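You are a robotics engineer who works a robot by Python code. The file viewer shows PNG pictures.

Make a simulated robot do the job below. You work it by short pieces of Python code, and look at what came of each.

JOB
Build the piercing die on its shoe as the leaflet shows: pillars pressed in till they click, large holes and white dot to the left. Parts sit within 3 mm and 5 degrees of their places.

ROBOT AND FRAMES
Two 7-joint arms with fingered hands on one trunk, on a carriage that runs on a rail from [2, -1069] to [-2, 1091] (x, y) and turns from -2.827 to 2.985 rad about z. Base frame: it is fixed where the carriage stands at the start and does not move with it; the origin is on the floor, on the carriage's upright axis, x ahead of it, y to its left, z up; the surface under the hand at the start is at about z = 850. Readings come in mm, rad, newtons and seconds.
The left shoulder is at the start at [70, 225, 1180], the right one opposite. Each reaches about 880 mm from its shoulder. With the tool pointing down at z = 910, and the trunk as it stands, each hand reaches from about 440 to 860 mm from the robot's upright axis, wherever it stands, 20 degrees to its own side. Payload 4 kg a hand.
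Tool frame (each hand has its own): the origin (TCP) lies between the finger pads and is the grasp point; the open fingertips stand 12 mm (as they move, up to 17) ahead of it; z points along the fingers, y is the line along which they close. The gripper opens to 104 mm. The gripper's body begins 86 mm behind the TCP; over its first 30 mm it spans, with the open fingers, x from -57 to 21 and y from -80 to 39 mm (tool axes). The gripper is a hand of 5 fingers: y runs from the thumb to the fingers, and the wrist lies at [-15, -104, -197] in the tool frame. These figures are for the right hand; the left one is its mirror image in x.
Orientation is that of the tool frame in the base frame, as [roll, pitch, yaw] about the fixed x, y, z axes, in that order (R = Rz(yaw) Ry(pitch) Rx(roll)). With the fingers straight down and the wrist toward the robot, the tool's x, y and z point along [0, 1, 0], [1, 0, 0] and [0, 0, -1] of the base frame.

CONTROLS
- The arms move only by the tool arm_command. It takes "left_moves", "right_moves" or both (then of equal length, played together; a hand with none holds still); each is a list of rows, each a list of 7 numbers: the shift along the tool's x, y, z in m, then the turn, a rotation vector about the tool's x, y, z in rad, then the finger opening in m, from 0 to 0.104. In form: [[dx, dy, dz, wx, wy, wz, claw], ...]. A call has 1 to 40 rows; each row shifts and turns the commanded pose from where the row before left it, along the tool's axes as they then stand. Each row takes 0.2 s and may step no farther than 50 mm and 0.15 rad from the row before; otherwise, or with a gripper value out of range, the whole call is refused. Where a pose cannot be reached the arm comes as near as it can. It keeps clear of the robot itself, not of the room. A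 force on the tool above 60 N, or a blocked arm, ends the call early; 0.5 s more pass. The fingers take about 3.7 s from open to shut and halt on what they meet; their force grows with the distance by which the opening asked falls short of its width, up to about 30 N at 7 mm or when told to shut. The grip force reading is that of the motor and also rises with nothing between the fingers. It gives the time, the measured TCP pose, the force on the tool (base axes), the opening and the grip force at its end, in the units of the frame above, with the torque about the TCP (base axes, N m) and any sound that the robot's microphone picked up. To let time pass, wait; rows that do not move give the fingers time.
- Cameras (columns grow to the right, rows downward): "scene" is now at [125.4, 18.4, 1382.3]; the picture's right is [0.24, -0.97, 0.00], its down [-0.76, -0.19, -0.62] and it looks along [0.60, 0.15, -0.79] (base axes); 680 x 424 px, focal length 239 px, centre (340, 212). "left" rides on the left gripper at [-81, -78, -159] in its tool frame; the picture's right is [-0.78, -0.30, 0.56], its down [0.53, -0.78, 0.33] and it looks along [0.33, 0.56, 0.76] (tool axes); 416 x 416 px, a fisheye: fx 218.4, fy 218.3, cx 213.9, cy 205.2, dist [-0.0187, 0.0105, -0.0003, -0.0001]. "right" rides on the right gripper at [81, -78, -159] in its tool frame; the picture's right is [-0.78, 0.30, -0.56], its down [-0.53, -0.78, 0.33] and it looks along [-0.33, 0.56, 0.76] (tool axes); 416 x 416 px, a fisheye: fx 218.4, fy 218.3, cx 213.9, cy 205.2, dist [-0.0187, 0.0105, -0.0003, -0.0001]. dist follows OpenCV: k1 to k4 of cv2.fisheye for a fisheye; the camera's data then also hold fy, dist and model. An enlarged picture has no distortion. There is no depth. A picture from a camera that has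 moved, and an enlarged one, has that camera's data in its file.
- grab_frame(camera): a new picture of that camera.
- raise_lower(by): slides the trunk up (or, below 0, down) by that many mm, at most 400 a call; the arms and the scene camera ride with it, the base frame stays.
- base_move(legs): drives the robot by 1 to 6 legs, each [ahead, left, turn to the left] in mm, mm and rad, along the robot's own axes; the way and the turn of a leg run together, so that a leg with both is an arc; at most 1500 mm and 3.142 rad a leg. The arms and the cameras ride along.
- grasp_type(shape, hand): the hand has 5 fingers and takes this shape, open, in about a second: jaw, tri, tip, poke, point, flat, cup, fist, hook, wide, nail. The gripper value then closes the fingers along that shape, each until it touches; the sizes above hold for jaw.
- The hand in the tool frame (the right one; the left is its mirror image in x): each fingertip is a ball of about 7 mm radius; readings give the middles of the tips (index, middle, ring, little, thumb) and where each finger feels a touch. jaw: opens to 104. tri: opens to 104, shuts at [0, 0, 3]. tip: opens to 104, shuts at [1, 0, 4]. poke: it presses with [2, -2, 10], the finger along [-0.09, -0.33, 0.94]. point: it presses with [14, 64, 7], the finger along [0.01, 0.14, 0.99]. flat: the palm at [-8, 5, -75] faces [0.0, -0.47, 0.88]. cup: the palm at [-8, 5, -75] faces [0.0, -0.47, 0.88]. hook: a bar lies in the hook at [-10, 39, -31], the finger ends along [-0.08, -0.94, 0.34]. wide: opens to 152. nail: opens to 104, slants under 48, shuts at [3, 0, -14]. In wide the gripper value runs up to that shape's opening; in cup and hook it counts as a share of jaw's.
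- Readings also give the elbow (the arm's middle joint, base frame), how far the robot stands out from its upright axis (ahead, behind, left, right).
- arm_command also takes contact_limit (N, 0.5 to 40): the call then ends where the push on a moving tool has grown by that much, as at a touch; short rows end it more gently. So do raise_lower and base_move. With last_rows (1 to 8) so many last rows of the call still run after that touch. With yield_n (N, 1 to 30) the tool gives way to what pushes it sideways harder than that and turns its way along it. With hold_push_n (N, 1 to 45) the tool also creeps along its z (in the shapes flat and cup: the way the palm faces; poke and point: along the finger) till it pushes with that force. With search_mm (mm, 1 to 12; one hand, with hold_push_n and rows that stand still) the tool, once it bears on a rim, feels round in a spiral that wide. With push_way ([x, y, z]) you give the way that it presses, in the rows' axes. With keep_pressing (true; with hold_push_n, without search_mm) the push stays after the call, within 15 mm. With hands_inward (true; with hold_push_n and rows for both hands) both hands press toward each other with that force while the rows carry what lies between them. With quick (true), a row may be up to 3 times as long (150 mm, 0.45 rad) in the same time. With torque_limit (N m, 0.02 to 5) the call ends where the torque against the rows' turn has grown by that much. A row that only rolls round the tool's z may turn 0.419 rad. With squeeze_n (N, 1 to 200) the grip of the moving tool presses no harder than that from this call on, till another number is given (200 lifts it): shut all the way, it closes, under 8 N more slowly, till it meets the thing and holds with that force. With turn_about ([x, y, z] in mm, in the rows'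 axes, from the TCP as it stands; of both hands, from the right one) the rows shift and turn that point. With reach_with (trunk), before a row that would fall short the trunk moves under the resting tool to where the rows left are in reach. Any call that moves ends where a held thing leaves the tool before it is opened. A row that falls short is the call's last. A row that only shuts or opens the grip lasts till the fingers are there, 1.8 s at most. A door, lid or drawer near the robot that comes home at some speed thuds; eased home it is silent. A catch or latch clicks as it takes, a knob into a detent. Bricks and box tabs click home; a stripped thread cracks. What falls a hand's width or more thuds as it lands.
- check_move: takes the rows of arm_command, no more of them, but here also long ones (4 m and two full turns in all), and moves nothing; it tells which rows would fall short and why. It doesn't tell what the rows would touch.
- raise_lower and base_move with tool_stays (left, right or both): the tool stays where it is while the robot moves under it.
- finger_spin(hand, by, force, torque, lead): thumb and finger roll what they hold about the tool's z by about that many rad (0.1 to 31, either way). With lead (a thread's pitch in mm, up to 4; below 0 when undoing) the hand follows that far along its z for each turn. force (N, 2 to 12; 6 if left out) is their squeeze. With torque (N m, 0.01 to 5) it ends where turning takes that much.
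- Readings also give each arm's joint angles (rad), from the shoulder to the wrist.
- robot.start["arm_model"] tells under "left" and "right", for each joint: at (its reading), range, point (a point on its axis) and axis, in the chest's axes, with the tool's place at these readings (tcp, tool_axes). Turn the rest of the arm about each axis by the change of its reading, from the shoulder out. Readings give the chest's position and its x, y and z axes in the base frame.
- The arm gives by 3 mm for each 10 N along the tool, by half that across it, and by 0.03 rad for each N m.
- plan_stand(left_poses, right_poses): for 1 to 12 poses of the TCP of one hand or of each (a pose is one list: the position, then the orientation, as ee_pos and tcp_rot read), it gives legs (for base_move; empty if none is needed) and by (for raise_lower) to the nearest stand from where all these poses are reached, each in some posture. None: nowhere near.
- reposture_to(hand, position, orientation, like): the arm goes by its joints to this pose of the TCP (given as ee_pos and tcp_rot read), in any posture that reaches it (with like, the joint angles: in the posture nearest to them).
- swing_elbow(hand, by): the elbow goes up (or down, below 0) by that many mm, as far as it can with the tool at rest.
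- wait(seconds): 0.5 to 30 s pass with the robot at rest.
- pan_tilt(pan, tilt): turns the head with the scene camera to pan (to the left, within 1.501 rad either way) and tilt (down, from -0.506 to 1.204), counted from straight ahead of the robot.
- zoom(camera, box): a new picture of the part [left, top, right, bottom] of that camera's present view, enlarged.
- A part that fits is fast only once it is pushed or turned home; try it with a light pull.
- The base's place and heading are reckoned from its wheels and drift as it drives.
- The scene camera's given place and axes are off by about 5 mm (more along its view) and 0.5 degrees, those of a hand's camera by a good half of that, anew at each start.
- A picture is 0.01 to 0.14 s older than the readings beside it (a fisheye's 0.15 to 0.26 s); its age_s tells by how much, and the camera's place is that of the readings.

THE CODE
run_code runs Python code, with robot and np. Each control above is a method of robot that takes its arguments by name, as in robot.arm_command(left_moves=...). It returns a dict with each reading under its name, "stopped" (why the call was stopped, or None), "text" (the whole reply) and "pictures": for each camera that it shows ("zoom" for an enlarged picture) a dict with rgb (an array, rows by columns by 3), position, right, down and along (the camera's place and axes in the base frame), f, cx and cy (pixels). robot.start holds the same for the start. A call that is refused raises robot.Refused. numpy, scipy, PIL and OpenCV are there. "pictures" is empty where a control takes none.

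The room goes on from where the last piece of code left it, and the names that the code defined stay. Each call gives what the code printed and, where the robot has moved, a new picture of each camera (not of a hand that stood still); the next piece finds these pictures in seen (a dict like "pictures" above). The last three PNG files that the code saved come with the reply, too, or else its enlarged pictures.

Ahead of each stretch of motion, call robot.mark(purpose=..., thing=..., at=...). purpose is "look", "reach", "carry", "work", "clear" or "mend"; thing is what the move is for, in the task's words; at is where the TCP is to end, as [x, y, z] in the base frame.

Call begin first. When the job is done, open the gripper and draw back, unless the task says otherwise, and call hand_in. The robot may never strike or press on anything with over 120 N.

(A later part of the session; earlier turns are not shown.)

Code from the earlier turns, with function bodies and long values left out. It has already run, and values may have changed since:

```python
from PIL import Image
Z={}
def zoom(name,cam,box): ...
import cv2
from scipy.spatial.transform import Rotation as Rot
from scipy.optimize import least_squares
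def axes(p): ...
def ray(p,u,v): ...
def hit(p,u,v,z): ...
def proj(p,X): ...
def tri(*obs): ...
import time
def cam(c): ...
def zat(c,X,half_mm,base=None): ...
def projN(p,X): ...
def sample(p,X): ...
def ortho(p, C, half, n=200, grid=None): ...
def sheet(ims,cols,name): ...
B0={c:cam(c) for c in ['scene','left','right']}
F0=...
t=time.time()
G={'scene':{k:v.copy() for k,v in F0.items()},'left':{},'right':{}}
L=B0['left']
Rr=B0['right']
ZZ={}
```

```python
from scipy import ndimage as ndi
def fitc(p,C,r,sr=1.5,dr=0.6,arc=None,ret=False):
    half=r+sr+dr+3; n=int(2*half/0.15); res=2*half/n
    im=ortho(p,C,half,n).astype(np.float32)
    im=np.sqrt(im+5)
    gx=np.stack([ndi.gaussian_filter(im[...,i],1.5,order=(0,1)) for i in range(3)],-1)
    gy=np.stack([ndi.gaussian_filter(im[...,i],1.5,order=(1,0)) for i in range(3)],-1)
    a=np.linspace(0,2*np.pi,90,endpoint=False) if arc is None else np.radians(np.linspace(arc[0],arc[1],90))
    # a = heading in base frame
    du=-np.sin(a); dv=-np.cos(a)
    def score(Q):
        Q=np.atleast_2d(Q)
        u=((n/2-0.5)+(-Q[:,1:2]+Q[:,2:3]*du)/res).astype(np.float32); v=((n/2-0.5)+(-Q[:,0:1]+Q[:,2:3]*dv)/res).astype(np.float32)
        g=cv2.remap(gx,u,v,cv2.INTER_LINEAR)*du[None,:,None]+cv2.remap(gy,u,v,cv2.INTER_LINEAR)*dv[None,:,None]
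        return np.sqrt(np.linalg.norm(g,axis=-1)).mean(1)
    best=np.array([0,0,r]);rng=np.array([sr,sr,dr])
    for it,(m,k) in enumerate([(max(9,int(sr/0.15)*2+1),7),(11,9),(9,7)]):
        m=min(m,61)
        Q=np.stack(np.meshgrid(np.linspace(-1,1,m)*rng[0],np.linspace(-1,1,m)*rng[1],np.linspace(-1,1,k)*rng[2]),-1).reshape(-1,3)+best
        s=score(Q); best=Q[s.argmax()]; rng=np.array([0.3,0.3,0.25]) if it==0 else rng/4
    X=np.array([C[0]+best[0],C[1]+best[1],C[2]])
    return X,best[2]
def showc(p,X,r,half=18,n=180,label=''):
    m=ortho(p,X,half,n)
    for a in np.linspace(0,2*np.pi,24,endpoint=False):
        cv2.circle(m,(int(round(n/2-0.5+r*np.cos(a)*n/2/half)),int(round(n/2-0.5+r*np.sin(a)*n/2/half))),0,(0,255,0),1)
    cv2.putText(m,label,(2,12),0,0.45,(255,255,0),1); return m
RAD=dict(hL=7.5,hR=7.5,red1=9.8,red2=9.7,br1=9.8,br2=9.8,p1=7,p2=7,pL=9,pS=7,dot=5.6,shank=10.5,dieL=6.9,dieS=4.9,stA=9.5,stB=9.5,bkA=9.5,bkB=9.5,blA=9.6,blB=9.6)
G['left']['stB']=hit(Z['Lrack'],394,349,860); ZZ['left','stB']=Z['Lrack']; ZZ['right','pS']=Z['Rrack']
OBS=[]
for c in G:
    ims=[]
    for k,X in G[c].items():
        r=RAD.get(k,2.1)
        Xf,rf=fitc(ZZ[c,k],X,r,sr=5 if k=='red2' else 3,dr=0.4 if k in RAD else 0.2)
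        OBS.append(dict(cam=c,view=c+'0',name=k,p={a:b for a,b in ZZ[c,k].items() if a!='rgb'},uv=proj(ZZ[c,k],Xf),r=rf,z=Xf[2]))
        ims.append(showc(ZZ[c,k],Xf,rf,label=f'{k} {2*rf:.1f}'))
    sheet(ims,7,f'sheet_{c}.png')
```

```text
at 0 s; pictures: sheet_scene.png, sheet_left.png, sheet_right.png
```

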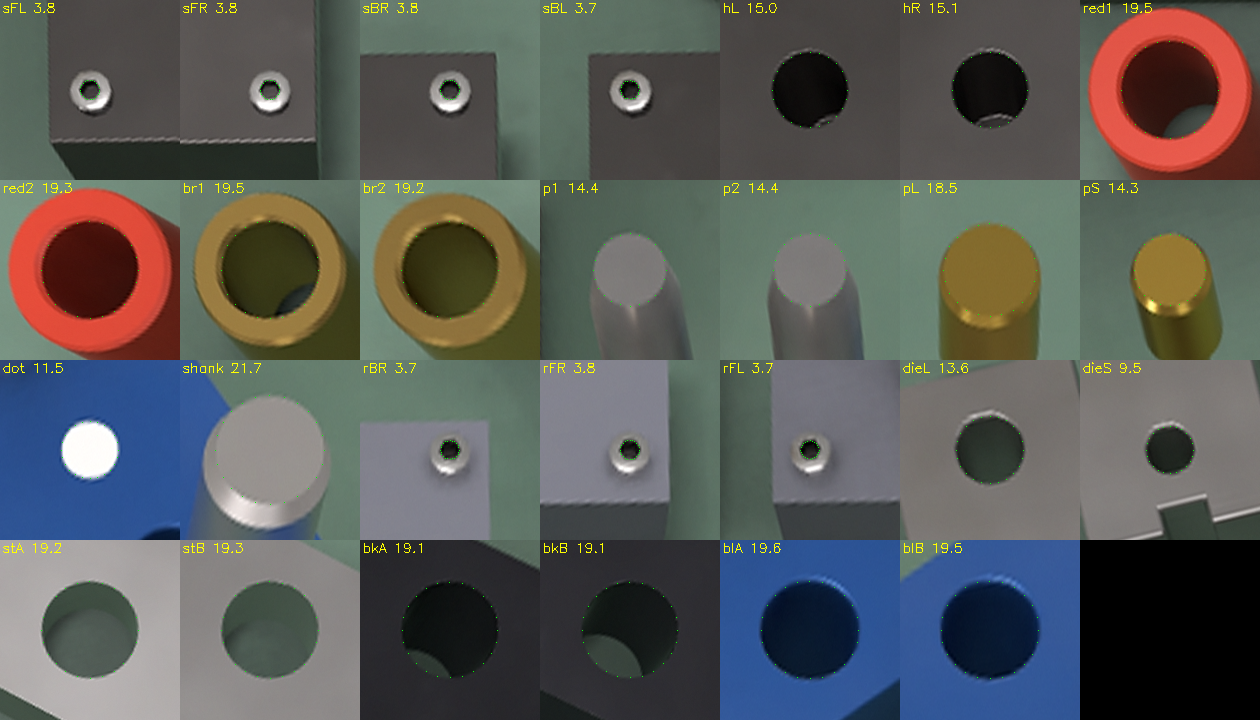

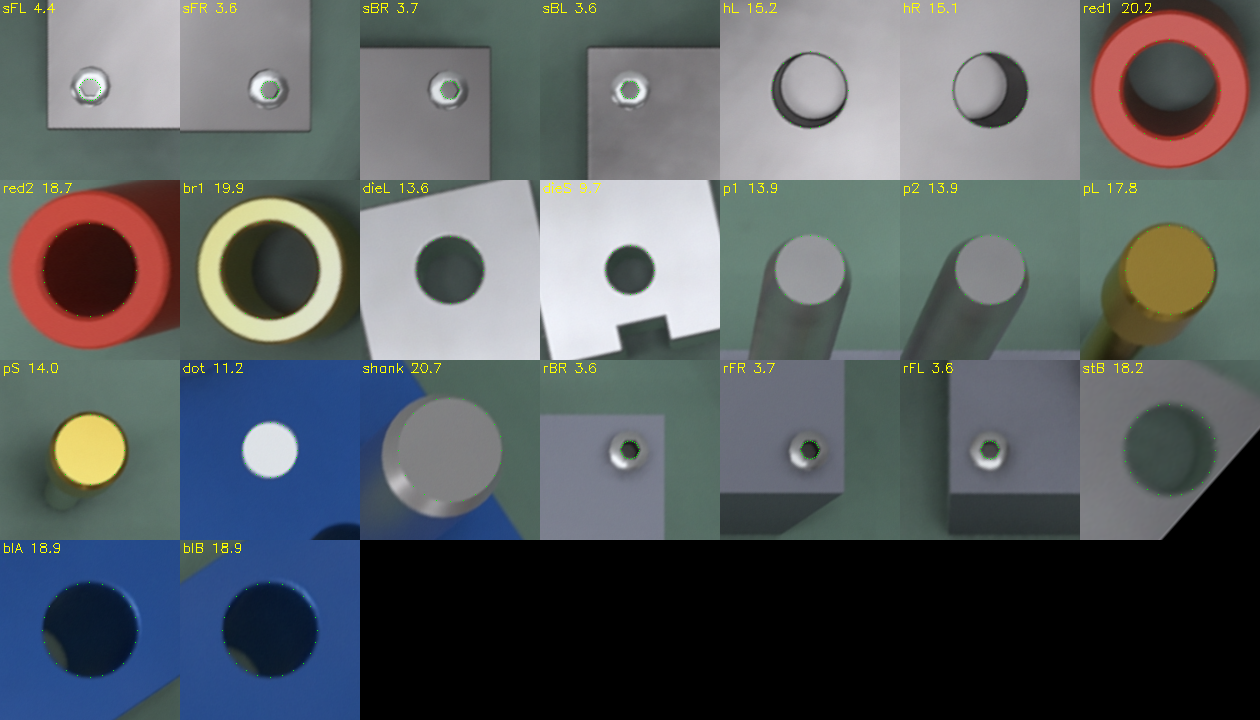

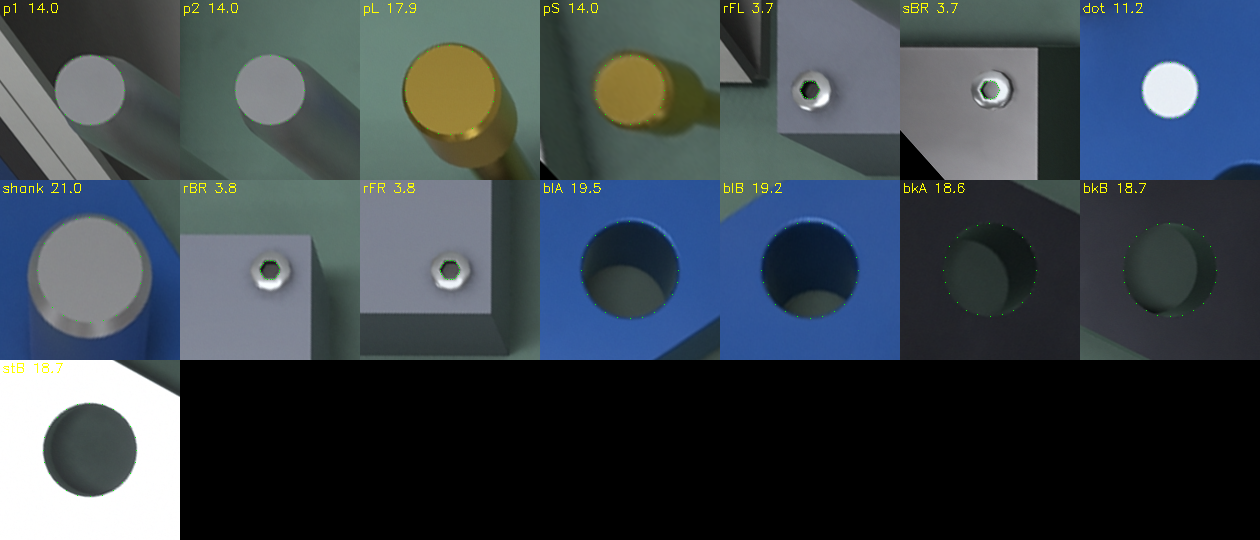

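```python
CAL={c:np.zeros(7) for c in ['scene','left','right']}
def corr(p,c,d=None):
    d=CAL[c] if d is None else d
    A=axes(p); q=dict(p); A2=A@Rot.from_rotvec(d[3:6]).as_matrix()
    q['position']=np.array(p['position'])+A@d[:3]; q['right'],q['down'],q['along']=A2.T
    q['f']=p['f']*(1+d[6])
    if 'fy' in p: q['fy']=p['fy']*(1+d[6])
    return q
PTS={k:v.copy() for k,v in F0.items()}
EQZ=[['sFL','sFR','sBR','sBL'],['hL','hR'],['red1','red2'],['br1','br2'],['p1','p2'],['rBR','rFR','rFL'],['dieL','dieS'],['stA','stB'],['bkA','bkB'],['blA','blB']]
def bundle(fs=1e-5,extra=None,verbose=True):
    names=sorted(set(o['name'] for o in OBS)); cams=['scene','left','right']
    def unpack(x):
        return {c:x[7*i:7*i+7] for i,c in enumerate(cams)},{n:x[21+3*i:24+3*i] for i,n in enumerate(names)}
    def res(x):
        C,P=unpack(x); r=[]
        for o in OBS:
            q=corr(o['p'],o['cam'],C[o['cam']]); oo,d=ray(q,*o['uv']); v=P[o['name']]-oo
            r+=list(np.cross(d,v)/o.get('s',0.2))
        for c in cams:
            k=1 if c=='scene' else 0.6
            r+=list(C[c]/np.array([4*k,4*k,7*k,0.008*k,0.008*k,0.008*k,fs]))
        for g in EQZ:
            for n in g[1:]: r.append((P[n][2]-P[g[0]][2])/0.1)
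        if extra: r+=extra(C,P)
        return np.array(r)
    x0=np.concatenate([CAL[c] for c in cams]+[PTS[n] for n in names])
    s=least_squares(res,x0,x_scale='jac',loss='soft_l1',f_scale=2)
    C,P=unpack(s.x); cov=np.linalg.pinv(s.jac.T@s.jac); sd=np.sqrt(np.diag(cov)); Cs,Ps=unpack(sd)
    if verbose:
        print('cost',s.cost)
        for c in cams: print(c,C[c][:3],np.degrees(C[c][3:6]),round(C[c][6],4),'+-',Cs[c][:3],np.degrees(Cs[c][3:6]),round(Cs[c][6],4))
        e=np.linalg.norm(s.fun[:3*len(OBS)].reshape(-1,3),axis=1)
        print('worst',[(OBS[i]['view'],OBS[i]['name'],round(e[i],1)) for i in np.argsort(-e)[:6]],'rms',np.sqrt((e**2).mean()))
    return C,P,Ps
C1,P1,S1=bundle()
C2,P2,S2=bundle(fs=0.01)
for n in P1: print(n,P1[n],S1[n],'|',P2[n])
for P in (P1,P2): print([round(np.linalg.norm(P[a]-P[b]),2) for a,b in [('hL','hR'),('stA','stB'),('bkA','bkB'),('blA','blB'),('p1','p2'),('dieL','dieS')]])
```

```text
cost 7.538122228863698
scene [-6.17  4.28 11.84] [-0.07  0.18  0.6 ] 0.0 +- [2.28 3.15 3.47] [0.13 0.13 0.15] 0.0
left [ 0.02 -3.06 -2.85] [-0.04  0.14 -0.18] -0.0 +- [2.13 2.01 2.88] [0.15 0.12 0.16] 0.0
right [-0.18  0.45 -1.66] [ 0.1  -0.16 -0.26] 0.0 +- [2.1  1.87 3.19] [0.16 0.14 0.16] 0.0
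worst [('scene0', 'sFL', np.float64(0.8)), ('left0', 'sFL', np.float64(0.7)), ('scene0', 'rFL', np.float64(0.4)), ('left0', 'shank', np.float64(0.4)), ('scene0', 'hL', np.float64(0.3)), ('left0', 'br1', np.float64(0.3))] rms 0.23554912830179914
cost 7.467620167050395
scene [-6.22  4.39 10.86] [-0.05  0.19  0.6 ] 0.0018 +- [2.29 3.18 4.7 ] [0.15 0.14 0.15] 0.0059
left [ 0.1  -3.08 -2.85] [-0.04  0.14 -0.18] 0.0002 +- [2.14 2.03 3.02] [0.16 0.16 0.16] 0.0032
right [-0.21  0.35 -1.66] [ 0.09 -0.16 -0.27] 0.0001 +- [2.11 1.89 3.26] [0.17 0.16 0.17] 0.0037
worst [('scene0', 'sFL', np.float64(0.7)), ('left0', 'sFL', np.float64(0.6)), ('left0', 'br1', np.float64(0.4)), ('scene0', 'br1', np.float64(0.4)), ('scene0', 'hL', np.float64(0.4)), ('scene0', 'sFR', np.float64(0.4))] rms 0.23579014652153393
bkA [ 615.04 -284.95  865.02] [3.33 4.02 6.1 ] | [ 615.04 -284.9   865.09]
bkB [ 504.08 -230.38  865.02] [2.66 3.46 6.1 ] | [ 504.08 -230.36  865.08]
blA [ 681.48 -151.64  872.71] [3.77 2.83 6.11] | [ 681.43 -151.6   872.8 ]
blB [784.01 -82.44 872.71] [4.71 2.44 6.11] | [783.9  -82.42 872.8 ]
br1 [499.61 323.75 867.72] [2.76 3.74 6.09] | [499.64 323.61 867.81]
br2 [581.1  475.89 867.72] [3.38 5.33 6.1 ] | [581.11 475.59 867.81]
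dieL [591.87 195.38 866.45] [3.09 2.62 6.12] | [591.85 195.28 866.55]
dieS [564.64 189.27 866.46] [2.92 2.56 6.12] | [564.63 189.17 866.55]
dot [ 705.48 -135.48  873.43] [3.98 2.72 6.1 ] | [ 705.41 -135.44  873.53]
hL [471.19 193.69 875.24] [2.55 2.57 6.  ] | [471.22 193.6  875.32]
hR [471.42  70.14 875.23] [2.49 1.88 6.  ] | [471.43  70.1  875.31]
p1 [670.37 127.23 974.78] [3.56 2.19 5.02] | [670.31 127.17 974.85]
p2 [670.42  77.42 974.79] [3.55 1.98 5.02] | [670.36  77.37 974.85]
pL [704.99  10.6  909.99] [3.9  1.98 5.7 ] | [704.92  10.58 910.07]
pS [568.17 121.   909.78] [2.87 2.09 5.66] | [568.15 120.94 909.87]
rBR [687.89 -49.19 880.97] [3.78 2.15 5.99] | [687.82 -49.19 881.06]
rFL [653.61 154.1  880.96] [3.51 2.36 5.99] | [653.56 154.02 881.05]
rFR [653.95 -49.23 880.97] [3.49 2.12 5.99] | [653.9  -49.22 881.06]
red1 [395.76 180.17 874.84] [2.54 2.47 6.  ] | [395.8  180.1  874.91]
red2 [409.28 537.08 874.84] [3.02 5.95 6.  ] | [409.36 536.86 874.9 ]
sBL [506.93 212.68 877.84] [2.67 2.72 5.97] | [506.95 212.59 877.92]
sBR [507.19  51.19 877.84] [2.59 1.84 5.97] | [507.19  51.16 877.92]
sFL [434.85 212.52 877.84] [2.53 2.72 5.97] | [434.89 212.43 877.93]
sFR [435.43  51.09 877.83] [2.44 1.85 5.97] | [435.45  51.05 877.91]
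shank [ 732.74 -117.05  903.05] [4.2  2.6  5.79] | [ 732.66 -117.02  903.13]
stA [396.83   5.51 860.85] [2.45 1.88 6.16] | [396.83   5.48 860.94]
stB [505.5  -53.47 860.85] [2.6  2.07 6.16] | [505.5  -53.48 860.94]
[np.float64(123.55), np.float64(123.65), np.float64(123.66), np.float64(123.69), np.float64(49.81), np.float64(27.91)]
[np.float64(123.51), np.float64(123.64), np.float64(123.63), np.float64(123.64), np.float64(49.79), np.float64(27.9)]
at 0 s; pictures: none, as the robot has not moved
```

```python
def ex1(C,P):
    return [(np.linalg.norm(P[a]-P[b])-124)/0.15 for a,b in [('hL','hR'),('stA','stB'),('bkA','bkB'),('blA','blB')]]
C1,P1,S1=bundle(extra=ex1)
CAL.update(C1); PTS.update(P1)
for n in P1: print(n,P1[n],S1[n])
def gridded(p,C,half,n=640,step=10):
    m=ortho(p,C,half,n); k=n/2/half
    o=m.copy()
    for g in range(int(np.ceil((C[0]-half)/step))*step,int(C[0]+half),step):
        v=int(round(n/2-0.5-(g-C[0])*k)); cv2.line(o,(0,v),(n,v),(255,255,0),1); cv2.putText(m,str(g),(0,v-2),0,0.35,(255,255,0),1); cv2.putText(o,str(g),(0,v-2),0,0.35,(255,255,0),1)
    for g in range(int(np.ceil((C[1]-half)/step))*step,int(C[1]+half),step):
        u=int(round(n/2-0.5-(g-C[1])*k)); cv2.line(o,(u,0),(u,n),(255,255,0),1); cv2.putText(m,str(g),(u+2,n-3),0,0.35,(255,255,0),1); cv2.putText(o,str(g),(u+2,n-3),0,0.35,(255,255,0),1)
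    return cv2.addWeighted(m,0.75,o,0.25,0)
zl=corr(zat('left',[471,132,874],55,B0['left']),'left'); zd=corr(zat('left',[577,192,866],42,B0['left']),'left')
Z['Lpocket']=zl; Z['Ldie']=zd
sheet([gridded(zl,(PTS['hL']+PTS['hR'])/2,40),gridded(zd,[577,192,PTS['dieL'][2]],40)],2,'a.png')
zoom('Lhand','scene',[200,0,340,95]); zoom('Rhand','scene',[470,30,660,150])
sheet([Z['Lhand']['rgb'],Z['Rhand']['rgb']],2,'b.png')
```

```text
cost 7.647765087405693
scene [-6.33  4.96 11.21] [-0.08  0.17  0.6 ] 0.0 +- [2.18 1.96 2.77] [0.12 0.13 0.15] 0.0
left [-0.3  -2.96 -2.57] [-0.05  0.14 -0.17] -0.0 +- [1.81 1.97 2.66] [0.15 0.12 0.16] 0.0
right [ 0.06  0.57 -1.18] [ 0.08 -0.17 -0.26] 0.0 +- [1.9  1.82 2.65] [0.16 0.14 0.16] 0.0
worst [('scene0', 'sFL', np.float64(0.8)), ('left0', 'sFL', np.float64(0.7)), ('left0', 'hL', np.float64(0.5)), ('scene0', 'rFL', np.float64(0.4)), ('left0', 'shank', np.float64(0.4)), ('right0', 'pS', np.float64(0.3))] rms 0.23954363774353088
bkA [ 615.45 -285.86  863.49] [2.54 1.92 2.51]
bkB [ 504.17 -231.15  863.49] [2.49 1.87 2.51]
blA [ 682.1  -152.15  871.18] [2.42 1.96 2.56]
blB [784.88 -82.75 871.19] [2.42 2.09 2.56]
br1 [499.68 324.66 866.2 ] [2.61 1.91 2.51]
br2 [581.4  477.26 866.2 ] [2.93 2.1  2.51]
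dieL [592.21 195.89 864.92] [2.47 1.89 2.5 ]
dieS [564.9  189.76 864.92] [2.46 1.87 2.5 ]
dot [ 706.15 -135.95  871.9 ] [2.43 1.99 2.56]
hL [471.19 194.22 873.73] [2.47 1.84 2.45]
hR [471.41  70.24 873.73] [2.4  1.83 2.45]
p1 [670.97 127.53 973.56] [2.33 1.92 2.49]
p2 [671.02  77.57 973.56] [2.31 1.91 2.49]
pL [705.68  10.56 908.57] [2.35 1.96 2.54]
pS [568.46 121.28 908.39] [2.38 1.85 2.47]
rBR [688.51 -49.41 879.47] [2.38 1.95 2.51]
rFL [654.14 154.49 879.46] [2.42 1.93 2.51]
rFR [654.48 -49.45 879.47] [2.37 1.91 2.51]
red1 [395.52 180.63 873.36] [2.48 1.86 2.47]
red2 [409.08 538.64 873.36] [2.98 2.1  2.48]
sBL [507.02 213.24 876.36] [2.49 1.86 2.45]
sBR [507.28  51.26 876.36] [2.39 1.83 2.45]
sFL [434.73 213.07 876.37] [2.49 1.86 2.45]
sFR [435.31  51.16 876.35] [2.4  1.84 2.45]
shank [ 733.51 -117.47  901.6 ] [2.4  2.01 2.56]
stA [396.6    5.43 859.32] [2.39 1.85 2.48]
stB [505.59 -53.71 859.32] [2.4  1.83 2.48]
at 0 s; pictures: a.png, b.png
```

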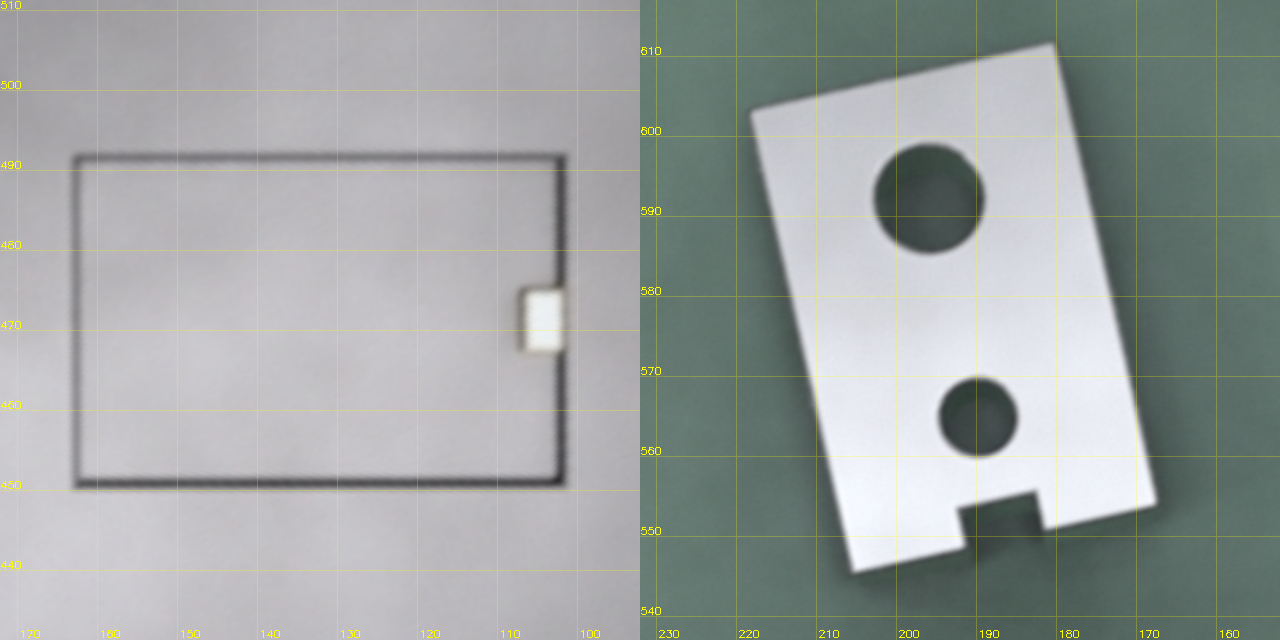

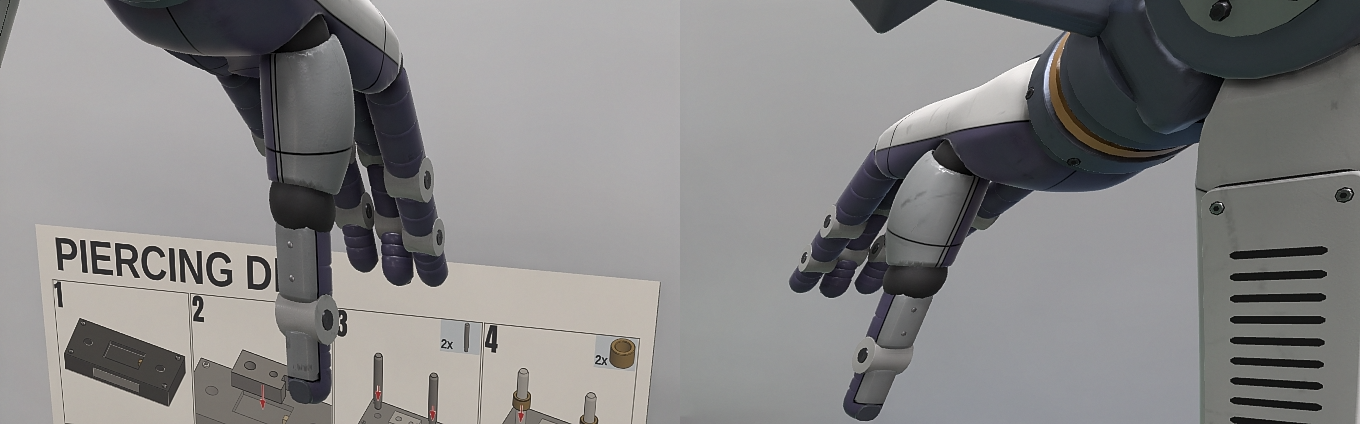

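```python
S=dict(robot.start)
def pose(h,s=None):
    s=s or S
    return np.array(s[h+'_ee_pos'],float),Rot.from_euler('xyz',s[h+'_tcp_rot']).as_matrix()
def tips(h,s=None):
    s=s or S; p,R=pose(h,s); return p+np.array(s[h+'_fingertips'])@R.T
def drawballs(p,X,r=7,col=(0,255,0),im=None):
    m=p['rgb'].copy() if im is None else im
    for x in X:
        d=x-p['position']; d/=np.linalg.norm(d); a=np.cross(d,[0.3,0.2,1]); a/=np.linalg.norm(a); b=np.cross(d,a)
        for t in np.linspace(0,2*np.pi,30,endpoint=False):
            uv=proj(p,x+r*(a*np.cos(t)+b*np.sin(t)))-0.5
            if np.all(np.abs(uv)<5000): cv2.circle(m,tuple(int(round(k)) for k in uv),0,col,1)
    return m
ims=[]
def sq(m,n=416):
    o=np.zeros((n,n,3),np.uint8); h,w=m.shape[:2]; l=max(0,(w-n)//2); t=max(0,(h-n)//2); c=m[t:t+n,l:l+n]; o[:c.shape[0],:c.shape[1]]=c; return o
TZ={}
for h in ['left','right']:
    T=tips(h)
    for c in [h,'scene']:
        for nm,X,hf in [('f',T[:2].mean(0),22),('t',T[4],14)]:
            TZ[h,c,nm]=zat(c,X,hf,B0[c]); ims.append(sq(drawballs(corr(TZ[h,c,nm],c),T)))
sheet(ims,4,'a.png')
AM=robot.start['arm_model']
def fk(h,q,full=False):
    m=AM[h]; R=np.eye(3); t=np.zeros(3); P=[];A=[]
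    for i in range(7):
        a=np.array(m['axis'][i]); a=a/np.linalg.norm(a); pt=np.array(m['point'][i])
        P.append(R@pt+t);A.append(R@a)
        Ri=Rot.from_rotvec(a*(q[i]-m['at'][i])).as_matrix()
        t=t+R@(pt-Ri@pt); R=R@Ri
    p=R@np.array(m['tcp'])+t; Rt=R@np.array(m['tool_axes']).T
    return (p,Rt,np.array(P),np.array(A)) if full else (p,Rt)
print(fk('left',S['left_joint angles']))
```

```text
(array([571.62, 252.13,   2.55]), array([[-0.,  1., -0.],
       [ 1.,  0., -0.],
       [-0., -0., -1.]]))
at 0 s; pictures: a.png
```

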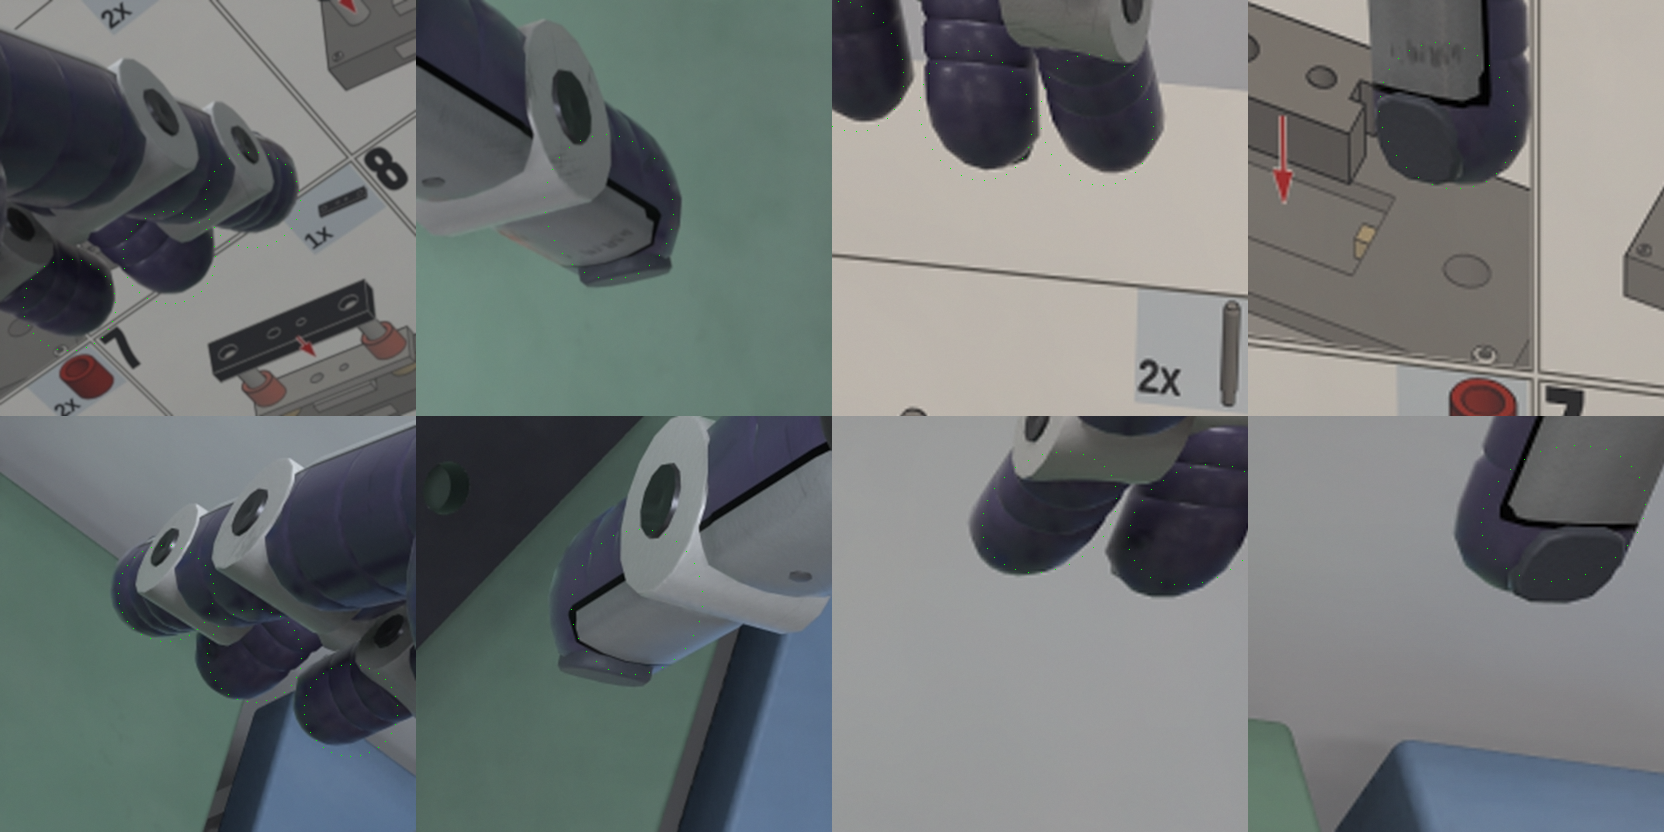

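```python
R0=np.array([[0,1,0],[1,0,0],[0,0,-1.]])
def Rz(d): return Rot.from_euler('z',d,degrees=True).as_matrix()
def Rd(psi): return Rz(psi)@R0
def head(R): return np.degrees(np.arctan2(R[1,1],R[0,1]))
def rows_from(p,R,poses):
    out=[]
    for p2,R2,g in poses:
        out.append([float(x) for x in list(R.T@(p2-p)/1000)+list(Rot.from_matrix(R.T@R2).as_rotvec())+[g/1000]]); p,R=p2,R2
    return out
p,R=pose('left')
X=np.array([471,132,900.])
r=robot.check_move(left_moves=rows_from(p,R,[(X,Rd(a),104) for a in range(0,-181,-15)]))
print(r.keys()); print(r['text'])
r=robot.check_move(left_moves=rows_from(p,R,[(X,Rd(a),104) for a in range(0,181,15)]))
print(r['text'])
```

```text
dict_keys(['stopped', 'text', 'every row is in reach', 'left fingertips at the last pose, as now bent (base frame)', 'pictures'])
every row is in reach
left fingertips at the last pose, as now bent (base frame): [[413.0, 137.0, 899.0], [412.0, 120.0, 898.0], [411.0, 103.0, 902.0], [414.0, 88.0, 921.0], [530.0, 131.0, 900.0]]
left hand would fall short: row 9, 10, 11, 12, 13 (row 9: joint 3, 7 at its end (1 is at the shoulder); short by 2.0 mm and 0.14 rad; another posture of the arm reaches the last pose; with reach_with the robot looks for a place from which the rows are in reach)
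left fingertips at the last pose, as now bent (base frame): [[413.0, 137.0, 899.0], [412.0, 120.0, 898.0], [411.0, 103.0, 902.0], [414.0, 88.0, 921.0], [530.0, 131.0, 900.0]]
at 0 s; pictures: scene
```

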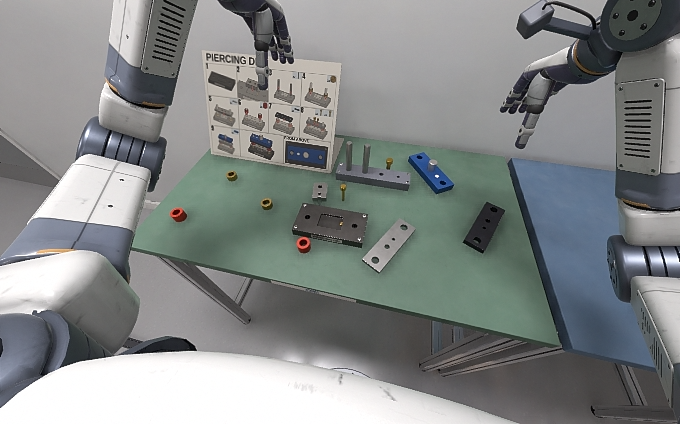

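```python
def chk(h,poses):
    p,R=pose(h)
    r=robot.check_move(**{h+'_moves':rows_from(p,R,poses)})
    return r['text'].split('\n')[0]
def sweep(h,X,name):
    X=np.array(X,float)
    for sg in (-1,1):
        print(h,name,sg,chk(h,[(X,Rd(sg*a),104) for a in range(0,181,15)])[:170])
for h,n,X in [('right','shoe',[471,132,900]),('right','shoe hi',[471,132,1020]),('left','shoe hi',[471,132,1020]),('right','black',[560,-258,862]),('right','blue',[733,-117,870]),('right','strip',[451,-24,862]),('left','die',[578,192,862]),('left','red2',[409,538,865]),('left','red1',[395,180,865])]:
    sweep(h,X,n)
Sc=corr(B0['scene'],'scene')
print('leaflet bottom',hit(Sc,211,153,849),hit(Sc,331,173,849))
print(tri((Sc,342,63),(corr(B0['left'],'left'),227,111)))
print('table',[hit(Sc,u,v,849) for u,v in [(132,249),(560,346),(510,158),(340,134),(208,152)]])
```

```text
right shoe -1 right hand would fall short: row 7, 8, 9, 10, 11, 12, 13 (row 7: the arm would meet the robot's body; short by 0.0 mm and 0.262 rad; another posture of the arm reaches th
right shoe 1 every row is in reach
right shoe hi -1 right hand would fall short: row 6, 7, 8, 9, 10, 11, 12, 13 (row 6: the arm would meet the robot's body; short by 0.0 mm and 0.052 rad; another posture of the arm reaches
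right shoe hi 1 every row is in reach
left shoe hi -1 every row is in reach
left shoe hi 1 left hand would fall short: row 10, 11, 12, 13 (row 10: joint 3, 7 at its end (1 is at the shoulder); short by 2.0 mm and 0.14 rad; another posture of the arm reaches the
right black -1 right hand would fall short: row 11, 12, 13 (row 11: joint 3, 7 at its end (1 is at the shoulder); short by 1.0 mm and 0.14 rad; another posture of the arm reaches the la
right black 1 every row is in reach
right blue -1 right hand would fall short: row 7, 8, 9, 10, 11, 12, 13 (row 7: joint 4 at its end (1 is at the shoulder); short by 2.0 mm and 0.279 rad; no clear posture reaches the la
right blue 1 right hand would fall short: row 7, 8, 9, 10, 11, 12, 13 (row 7: the arm is stretched; short by 1.0 mm and 0.244 rad; no clear posture reaches the last pose from here; wi
right strip -1 right hand would fall short: row 8, 9, 10, 11, 12, 13 (row 8: the arm would meet the robot's body; short by 0.0 mm and 0.07 rad; another posture of the arm reaches the la
right strip 1 every row is in reach
left die -1 every row is in reach
left die 1 left hand would fall short: row 11, 12, 13 (row 11: joint 3, 7 at its end (1 is at the shoulder); short by 2.0 mm and 0.14 rad; another posture of the arm reaches the las
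left red2 -1 every row is in reach
left red2 1 left hand would fall short: row 12, 13 (row 12: joint 6, 7 at its end (1 is at the shoulder); short by 2.0 mm and 0.07 rad; another posture of the arm reaches the last po
left red1 -1 every row is in reach
left red1 1 left hand would fall short: row 7, 8, 9, 10, 11, 12, 13 (row 7: joint 6, 7 at its end (1 is at the shoulder); short by 1.0 mm and 0.192 rad; another posture of the arm re
leaflet bottom [678.06 613.26 849.  ] [672.9  184.45 849.  ]
(array([ 815.85,  182.26, 1114.15]), array([0.45, 0.45]))
table [array([296.26, 597.01, 849.  ]), array([ 302.01, -364.79,  849.  ]), array([ 877.92, -382.45,  849.  ]), array([885.76, 204.8 , 849.  ]), array([680.66, 626.45, 849.  ])]
at 0 s; pictures: scene
```

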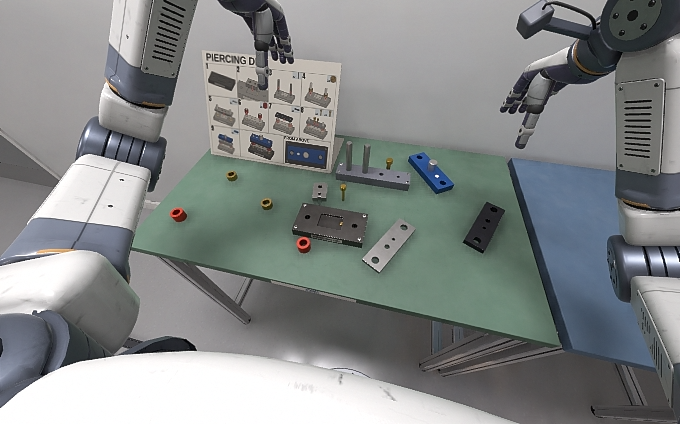

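```python
from scipy.spatial.transform import Slerp
LOG=[]
GR={'left':104,'right':104}
def upd(r,show=None):
    global S
    S={**S,**{k:v for k,v in r.items() if k!='pictures'}}; LOG.append({k:v for k,v in r.items() if k!='pictures'})
    if show=='all': print(r['text'])
    elif show:
        for ln in r['text'].split('\n'):
            oth='right_' if show=='left' else 'left_'
            if ln.startswith(oth) or ln.split(':')[0] in ('stands out','chest axes','head pan, tilt','robot x, y, heading','trunk travel left (down, up)'): continue
            print(ln)
    return r
def dense(p0,R0_,wps,blend=40):
    P=[np.array(p0,float)]+[np.array(w[0],float) for w in wps]; Rs=[R0_]+[w[1] for w in wps]
    n=len(wps); sl=Slerp(np.arange(n+1),Rot.from_matrix(np.array(Rs)))
    Q=[np.append(P[i],i) for i in range(n+1)]; pts=[]; cur=Q[0]
    for i in range(1,n):
        la=np.linalg.norm(P[i]-P[i-1])+1e-9; lb=np.linalg.norm(P[i+1]-P[i])+1e-9
        b=wps[i-1][3] if len(wps[i-1])>3 else blend
        a=Q[i]+(Q[i-1]-Q[i])*min(0.5,b/la); c=Q[i]+(Q[i+1]-Q[i])*min(0.5,b/lb)
        pts+=[cur+(a-cur)*t for t in np.linspace(0,1,60,endpoint=False)]
        pts+=[(1-t)**2*a+2*t*(1-t)*Q[i]+t*t*c for t in np.linspace(0,1,40,endpoint=False)]; cur=c
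    pts+=[cur+(Q[n]-cur)*t for t in np.linspace(0,1,61)]
    pts=np.array(pts); return pts[:,:3],np.clip(pts[:,3],0,n),sl
def plan(h,wps,v=42,w=0.14,n=None,start=None,blend=40):
    p0,Ra=start or pose(h)
    P,u,sl=dense(p0,Ra,wps,blend); Rs=sl(u)
    ds=np.maximum(np.linalg.norm(np.diff(P,axis=0),axis=1)/v,(Rs[:-1].inv()*Rs[1:]).magnitude()/w)+1e-9
    s=np.concatenate([[0],np.cumsum(ds)])
    def prof(n): return np.array([min(1,(i+0.7)/2.7,(n-i-0.5)/3.0) for i in range(n)])
    m=1
    while prof(m).sum()<s[-1]: m+=1
    m=max(m,n or 0); st=np.cumsum(prof(m)); st*=s[-1]/st[-1]
    out=[]
    for t in st:
        uu=float(np.interp(t,s,u)); out.append((np.array([np.interp(t,s,P[:,k]) for k in range(3)]),sl(uu).as_matrix(),wps[min(len(wps)-1,int(max(0,uu-1e-6)))][2]))
    return out
CMD={h:pose(h) for h in ['left','right']}
def move(left=None,right=None,v=42,w=0.14,n=None,show=True,check=False,hold=0,frm='cmd',**kw):
    W={h:x for h,x in (('left',left),('right',right)) if x is not None}
    st={h:(CMD[h] if frm=='cmd' else pose(h)) for h in W}
    m=max([len(plan(h,W[h],v,w,n,st[h])) for h in W])
    PL={h:plan(h,W[h],v,w,m,st[h]) for h in W}
    for h in W: PL[h]+=[PL[h][-1]]*hold
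    rows={h+'_moves':rows_from(*st[h],PL[h]) for h in W}
    if check:
        r=robot.check_move(**rows); print(m,'rows:',r['text']); return PL
    r=robot.arm_command(**rows,**kw)
    upd(r,show and (list(W)[0] if len(W)==1 else 'all'))
    for h in W:
        GR[h]=PL[h][-1][2]
        if r['stopped']: CMD[h]=pose(h)
        else: CMD[h]=PL[h][-1][:2]
        p,R=pose(h); print(h,'rows',m,'reading - aim',p-PL[h][-1][0],np.degrees(Rot.from_matrix(R@PL[h][-1][1].T).as_rotvec()),'stopped',r['stopped'])
    return r
dieC=(PTS['dieL']+PTS['dieS'])/2; d=PTS['dieL']-PTS['dieS']; dieH=np.degrees(np.arctan2(d[1],d[0])); print(dieC,dieH)
Rg=Rd(dieH-90); tgt=dieC-2*Rg[:,0]; tgt[2]=930
robot.mark(purpose='reach',thing='die block',at=[tgt[0],tgt[1],864])
upd(robot.grasp_type(shape='tri',hand='left'),'left')
r=move(left=[(tgt,Rg,54)])
```

```text
[578.56 192.82 864.92] 12.65253262275859
time_s: 0.9
left_ee_pos: [571.1, 253.1, 1181.7]
left_tcp_rot: [3.141, 0.001, 1.572]
left_ft_force: [-0.2, 0.1, -0.1]
left_wrist_torque: [0.02, 0.01, 0.04]
left_grip_width: 102.1
left_gripper_force: 0.1
left_shape: tri
left_fingertips: [[-7.8, 58.1, 2.4], [8.3, 59.0, 4.3], [24.6, -8.0, -50.2], [37.1, -8.1, -55.9], [-0.1, -59.0, 1.7]]
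left_joint angles: [1.325, 0.651, -0.531, 1.778, 0.929, -2.011, 0.613]
left_elbow: [339.3, 423.8, 1129.8]
chest position: [-0.5, -0.3, 1179.9]
time_s: 4.0
left_ee_pos: [575.7, 191.8, 931.2]
left_tcp_rot: [-3.14, -0.001, 0.221]
left_ft_force: [-0.7, -0.4, -0.4]
left_wrist_torque: [0.01, -0.01, -0.01]
left_grip_width: 53.2
left_gripper_force: 0.1
left_shape: tri
left_fingertips: [[-9.1, 33.7, 3.8], [9.4, 34.2, 4.2], [24.7, -8.1, -55.3], [35.6, -8.6, -62.4], [-0.3, -34.7, 3.3]]
left_joint angles: [0.909, 0.675, -0.665, 1.522, 1.475, -1.485, -0.778]
left_elbow: [296.8, 427.5, 1028.0]
left joints allow a turn about the tool's z of: [2.269, -3.491]
chest position: [-0.4, 0.4, 1178.4]
left rows 13 reading - aim [-0.91 -0.58  1.2 ] [ 0.1  -0.04  0.01] stopped None
at 4 s; pictures: scene, left
```

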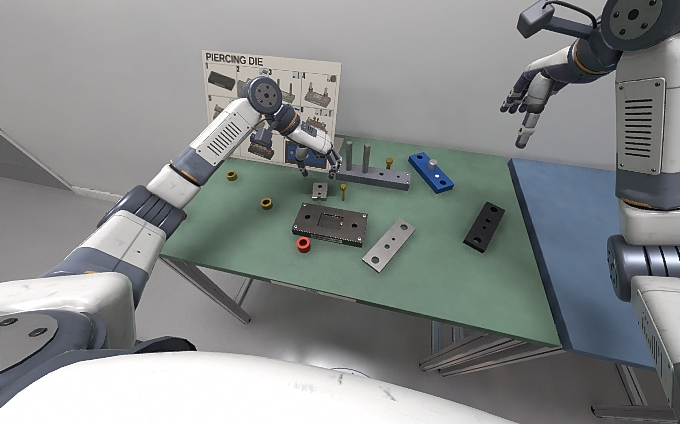

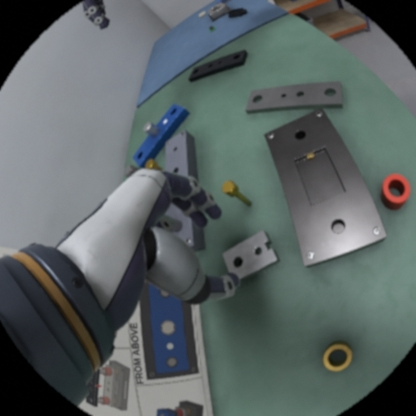

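```python
RAD.update(dict(red1=9.5,red2=9.5,br1=9.5,br2=9.5,dieL=6.8,dieS=4.8,blA=9.5,blB=9.5))
def observe(c,names,view,sr=3.5,add=True,base=None,fn=None,half=14):
    base=base or cam(c); bc=corr(base,c); ims=[]; out=[]
    for k in names:
        X=PTS[k]; r=RAD.get(k,1.9)
        z=zat(c,X,max(half,r+7),bc); zc=corr(z,c)
        Xf,rf=fitc(zc,X,r,sr=sr,dr=0.3 if k in RAD else 0.15)
        out.append(dict(cam=c,view=view,name=k,p={a:b for a,b in z.items() if a!='rgb'},uv=proj(zc,Xf),r=rf,z=Xf[2]))
        ims.append(showc(zc,Xf,rf,half=14,n=140,label=f'{k} {2*rf:.1f}')); print(c,k,(Xf-X)[:2],end='; ')
    print()
    if add: OBS.extend(out)
    if fn: sheet(ims,min(9,len(ims)),fn)
    return out
VO={}
def vcorr(q,d):
    q=dict(q); A=Rot.from_rotvec(d[3:]).as_matrix()@axes(q); q['position']=q['position']+d[:3]; q['right'],q['down'],q['along']=A.T; return q
def bundle(extra=None,verbose=True):
    names=sorted(set(o['name'] for o in OBS)); cams=['scene','left','right']; views=sorted(set(o['view'] for o in OBS))
    ni=np.array([names.index(o['name']) for o in OBS]); ci=np.array([cams.index(o['cam']) for o in OBS]); vi=np.array([views.index(o['view']) for o in OBS])
    A=np.array([axes(o['p']) for o in OBS]); O=np.array([o['p']['position'] for o in OBS]); D=np.array([axes(o['p']).T@ray(o['p'],*o['uv'])[1] for o in OBS]); sg=np.array([o.get('s',0.15) for o in OBS])
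    nv=len(views)
    def un(x): return x[:18].reshape(3,6),x[18:18+6*nv].reshape(-1,6),x[18+6*nv:].reshape(-1,3)
    def res(x):
        C,V,P=un(x)
        oo=O+np.einsum('nij,nj->ni',A,C[ci,:3])+V[vi,:3]
        d=Rot.from_rotvec(V[vi,3:]).apply(np.einsum('nij,nj->ni',A,Rot.from_rotvec(C[ci,3:]).apply(D)))
        r=list((np.cross(d,P[ni]-oo)/sg[:,None]).ravel())
        for i,k in enumerate([1,.6,.6]): r+=list(C[i]/np.array([4,4,7,0.008,0.008,0.008])/k)
        r+=list((V/np.array([.7,.7,.9,.001,.001,.001])).ravel())
        Pd=dict(zip(names,P))
        for g in EQZ:
            for n in g[1:]: r.append((Pd[n][2]-Pd[g[0]][2])/0.1)
        if extra: r+=extra(C,Pd)
        return np.array(r)
    x0=np.concatenate([CAL[c][:6] for c in cams]+[VO.get(v,np.zeros(6)) for v in views]+[PTS[n] for n in names])
    s=least_squares(res,x0,x_scale='jac',loss='soft_l1',f_scale=2)
    C,V,P=un(s.x); Cs,Vs,Ps=un(np.sqrt(np.diag(np.linalg.inv(s.jac.T@s.jac))))
    e=np.linalg.norm(s.fun[:3*len(OBS)].reshape(-1,3),axis=1)
    print('cost',s.cost,'worst',[(OBS[i]['view'],OBS[i]['name'],round(float(e[i]),1)) for i in np.argsort(-e)[:6]])
    for i,c in enumerate(cams): print(c,C[i,:3],np.degrees(C[i,3:]),'+-',Cs[i,:3],np.degrees(Cs[i,3:])); CAL[c]=np.append(C[i],0)
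    for i,v in enumerate(views):
        VO[v]=V[i]
        if verbose: print(v,V[i,:3],np.degrees(V[i,3:]))
    for i,n in enumerate(names): PTS[n]=P[i].copy()
    print('hL',PTS['hL'],Ps[names.index('hL')],'hR',PTS['hR'])
observe('left',['sFL','sFR','sBR','sBL','hL','hR','pS','dieL','dieS','stA','stB','rFR','rBR','dot','shank'],'left1',fn='a.png')
observe('scene',['sFL','sFR','sBR','sBL','hL','hR','pS','dot','p2','bkA','stA','red2'],'scene1',fn='b.png')
bundle(ex1)
```

```text
left sFL [-0.15  0.38]; left sFR [-0.76  0.55]; left sBR [-0.83  0.46]; left sBL [-0.53  0.17]; left hL [-0.65  0.29]; left hR [-0.91  0.11]; left pS [-0.76  0.34]; left dieL [-0.67  0.06]; left dieS [-0.7   0.17]; left stA [-0.78  0.74]; left stB [-1.07  0.42]; left rFR [-1.33  0.37]; left rBR [-1.44  0.35]; left dot [-1.69  0.5 ]; left shank [-1.83  0.63]; 
scene sFL [ 0.17 -0.04]; scene sFR [-0.07 -0.02]; scene sBR [0. 0.]; scene sBL [-0.06  0.02]; scene hL [0.07 0.07]; scene hR [ 0.   -0.04]; scene pS [0.04 0.04]; scene dot [ 0.06 -0.04]; scene p2 [ 0.02 -0.02]; scene bkA [ 0.09 -0.02]; scene stA [ 0.   -0.02]; scene red2 [2.3  3.06]; 
cost 43.06566225286251 worst [('scene1', 'red2', 9.2), ('scene0', 'red2', 2.2), ('left0', 'sFL', 1.9), ('scene1', 'bkA', 1.5), ('scene1', 'sBL', 1.5), ('scene0', 'sFL', 1.3)]
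scene [-6.91  4.19 11.4 ] [-0.16  0.22  0.59] +- [1.69 1.65 2.03] [0.08 0.13 0.15]
left [-0.4  -2.92 -2.27] [-0.1   0.13 -0.19] +- [1.34 1.07 1.89] [0.11 0.08 0.15]
right [-0.1   0.4  -0.96] [ 0.03 -0.17 -0.26] +- [1.5  1.36 2.11] [0.14 0.11 0.15]
left0 [ 0.11 -0.11  0.02] [-0.02  0.02 -0.06]
left1 [ 0.01 -0.03  0.2 ] [-0.02 -0.01  0.07]
right0 [-0.04 -0.    0.01] [0.   0.01 0.01]
scene0 [-0.11 -0.2  -0.04] [ 0.04 -0.   -0.02]
scene1 [ 0.04  0.35 -0.19] [-0.04  0.01  0.01]
hL [471.02 194.29 873.59] [0.84 0.84 2.28] hR [471.22  70.3  873.6 ]
at 4 s; pictures: a.png, b.png
```

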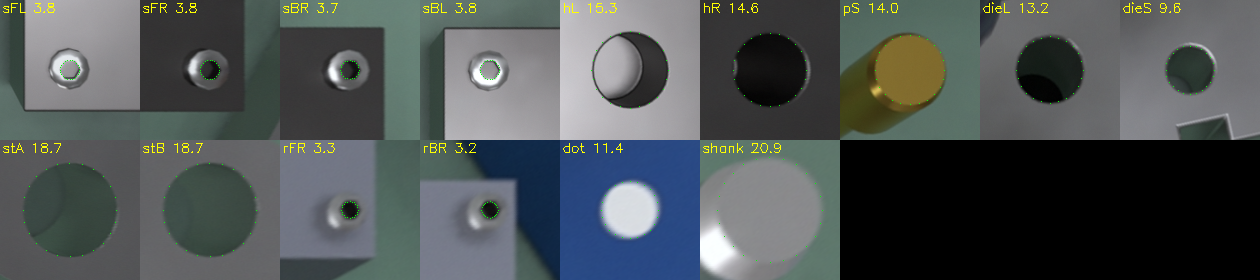

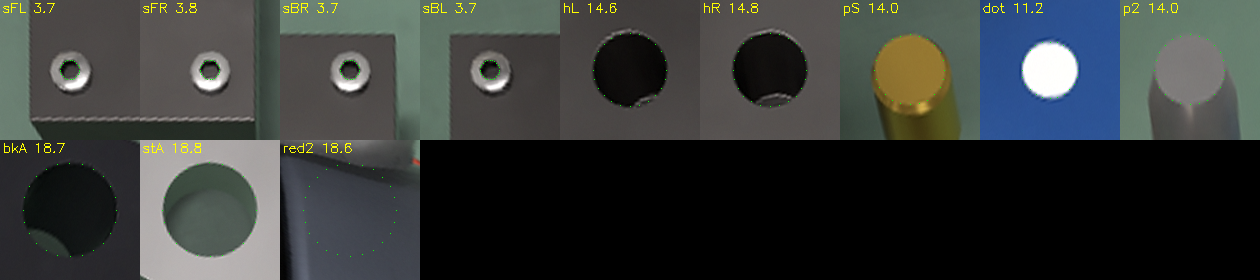

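```python
OBS[:]=[o for o in OBS if not(o['view']=='scene1' and o['name']=='red2')]
bundle(ex1)
print(seen['scene']['position'],seen['scene']['along'].round(4).tolist())
for s,pc in [(robot.start,robot.start['pictures']['left']),(S,seen['left'])]:
    p,R=pose('left',s); print(R.T@(pc['position']-p),(R.T@axes(pc)).round(4).tolist())
T=tips('left')
ims=[]
for c in ['left','scene']:
    b=corr(cam(c),c)
    for X,hf in [(T[:2].mean(0),20),(T[4],14)]:
        ims.append(sq(drawballs(corr(zat(c,X,hf,b),c),T)))
sheet(ims,4,'a.png')
zs=corr(zat('scene',[575,180,915],75),'scene'); Image.fromarray(zs['rgb']).save('b.png')
for k in ['dieL','dieS','pS','stA']: print(k,PTS[k])
```

```text
cost 12.552504659005436 worst [('left0', 'sFL', 2.1), ('left0', 'hR', 1.0), ('left1', 'hR', 0.8), ('left0', 'hL', 0.7), ('left1', 'sFL', 0.7), ('left0', 'shank', 0.6)]
scene [-6.51  4.64 11.21] [-0.11  0.17  0.63] +- [1.68 1.65 2.03] [0.08 0.13 0.15]
left [-0.48 -2.89 -2.36] [-0.1   0.13 -0.18] +- [1.35 1.07 1.89] [0.11 0.08 0.15]
right [-0.04  0.49 -0.95] [ 0.04 -0.19 -0.24] +- [1.5  1.36 2.11] [0.14 0.11 0.15]
left0 [ 0.12 -0.11 -0.02] [-0.01  0.01 -0.05]
left1 [ 0.01 -0.02  0.26] [-0.01 -0.01  0.06]
right0 [-0.05 -0.01  0.01] [0.   0.01 0.01]
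scene0 [-0.07  0.07 -0.13] [ 0. -0. -0.]
scene1 [-0.01  0.07 -0.11] [ 0.  0. -0.]
hL [471.04 194.41 873.74] [0.84 0.84 2.29] hR [471.2   70.42 873.74]
[ 125.5   18.3 1381.6] [0.6016, 0.147, -0.7852]
[ -81.57  -78.19 -160.57] [[-0.7751, 0.5359, 0.3347], [-0.2965, -0.7763, 0.5563], [0.5579, 0.332, 0.7606]]
[ -78.45  -79.62 -160.35] [[-0.7758, 0.5354, 0.3338], [-0.2966, -0.7765, 0.556], [0.5569, 0.3323, 0.7612]]
dieL [592.16 196.05 864.69]
dieS [564.83 189.94 864.69]
pS [568.41 121.46 908.13]
stA [396.48   5.68 859.07]
at 4 s; pictures: a.png, b.png
```

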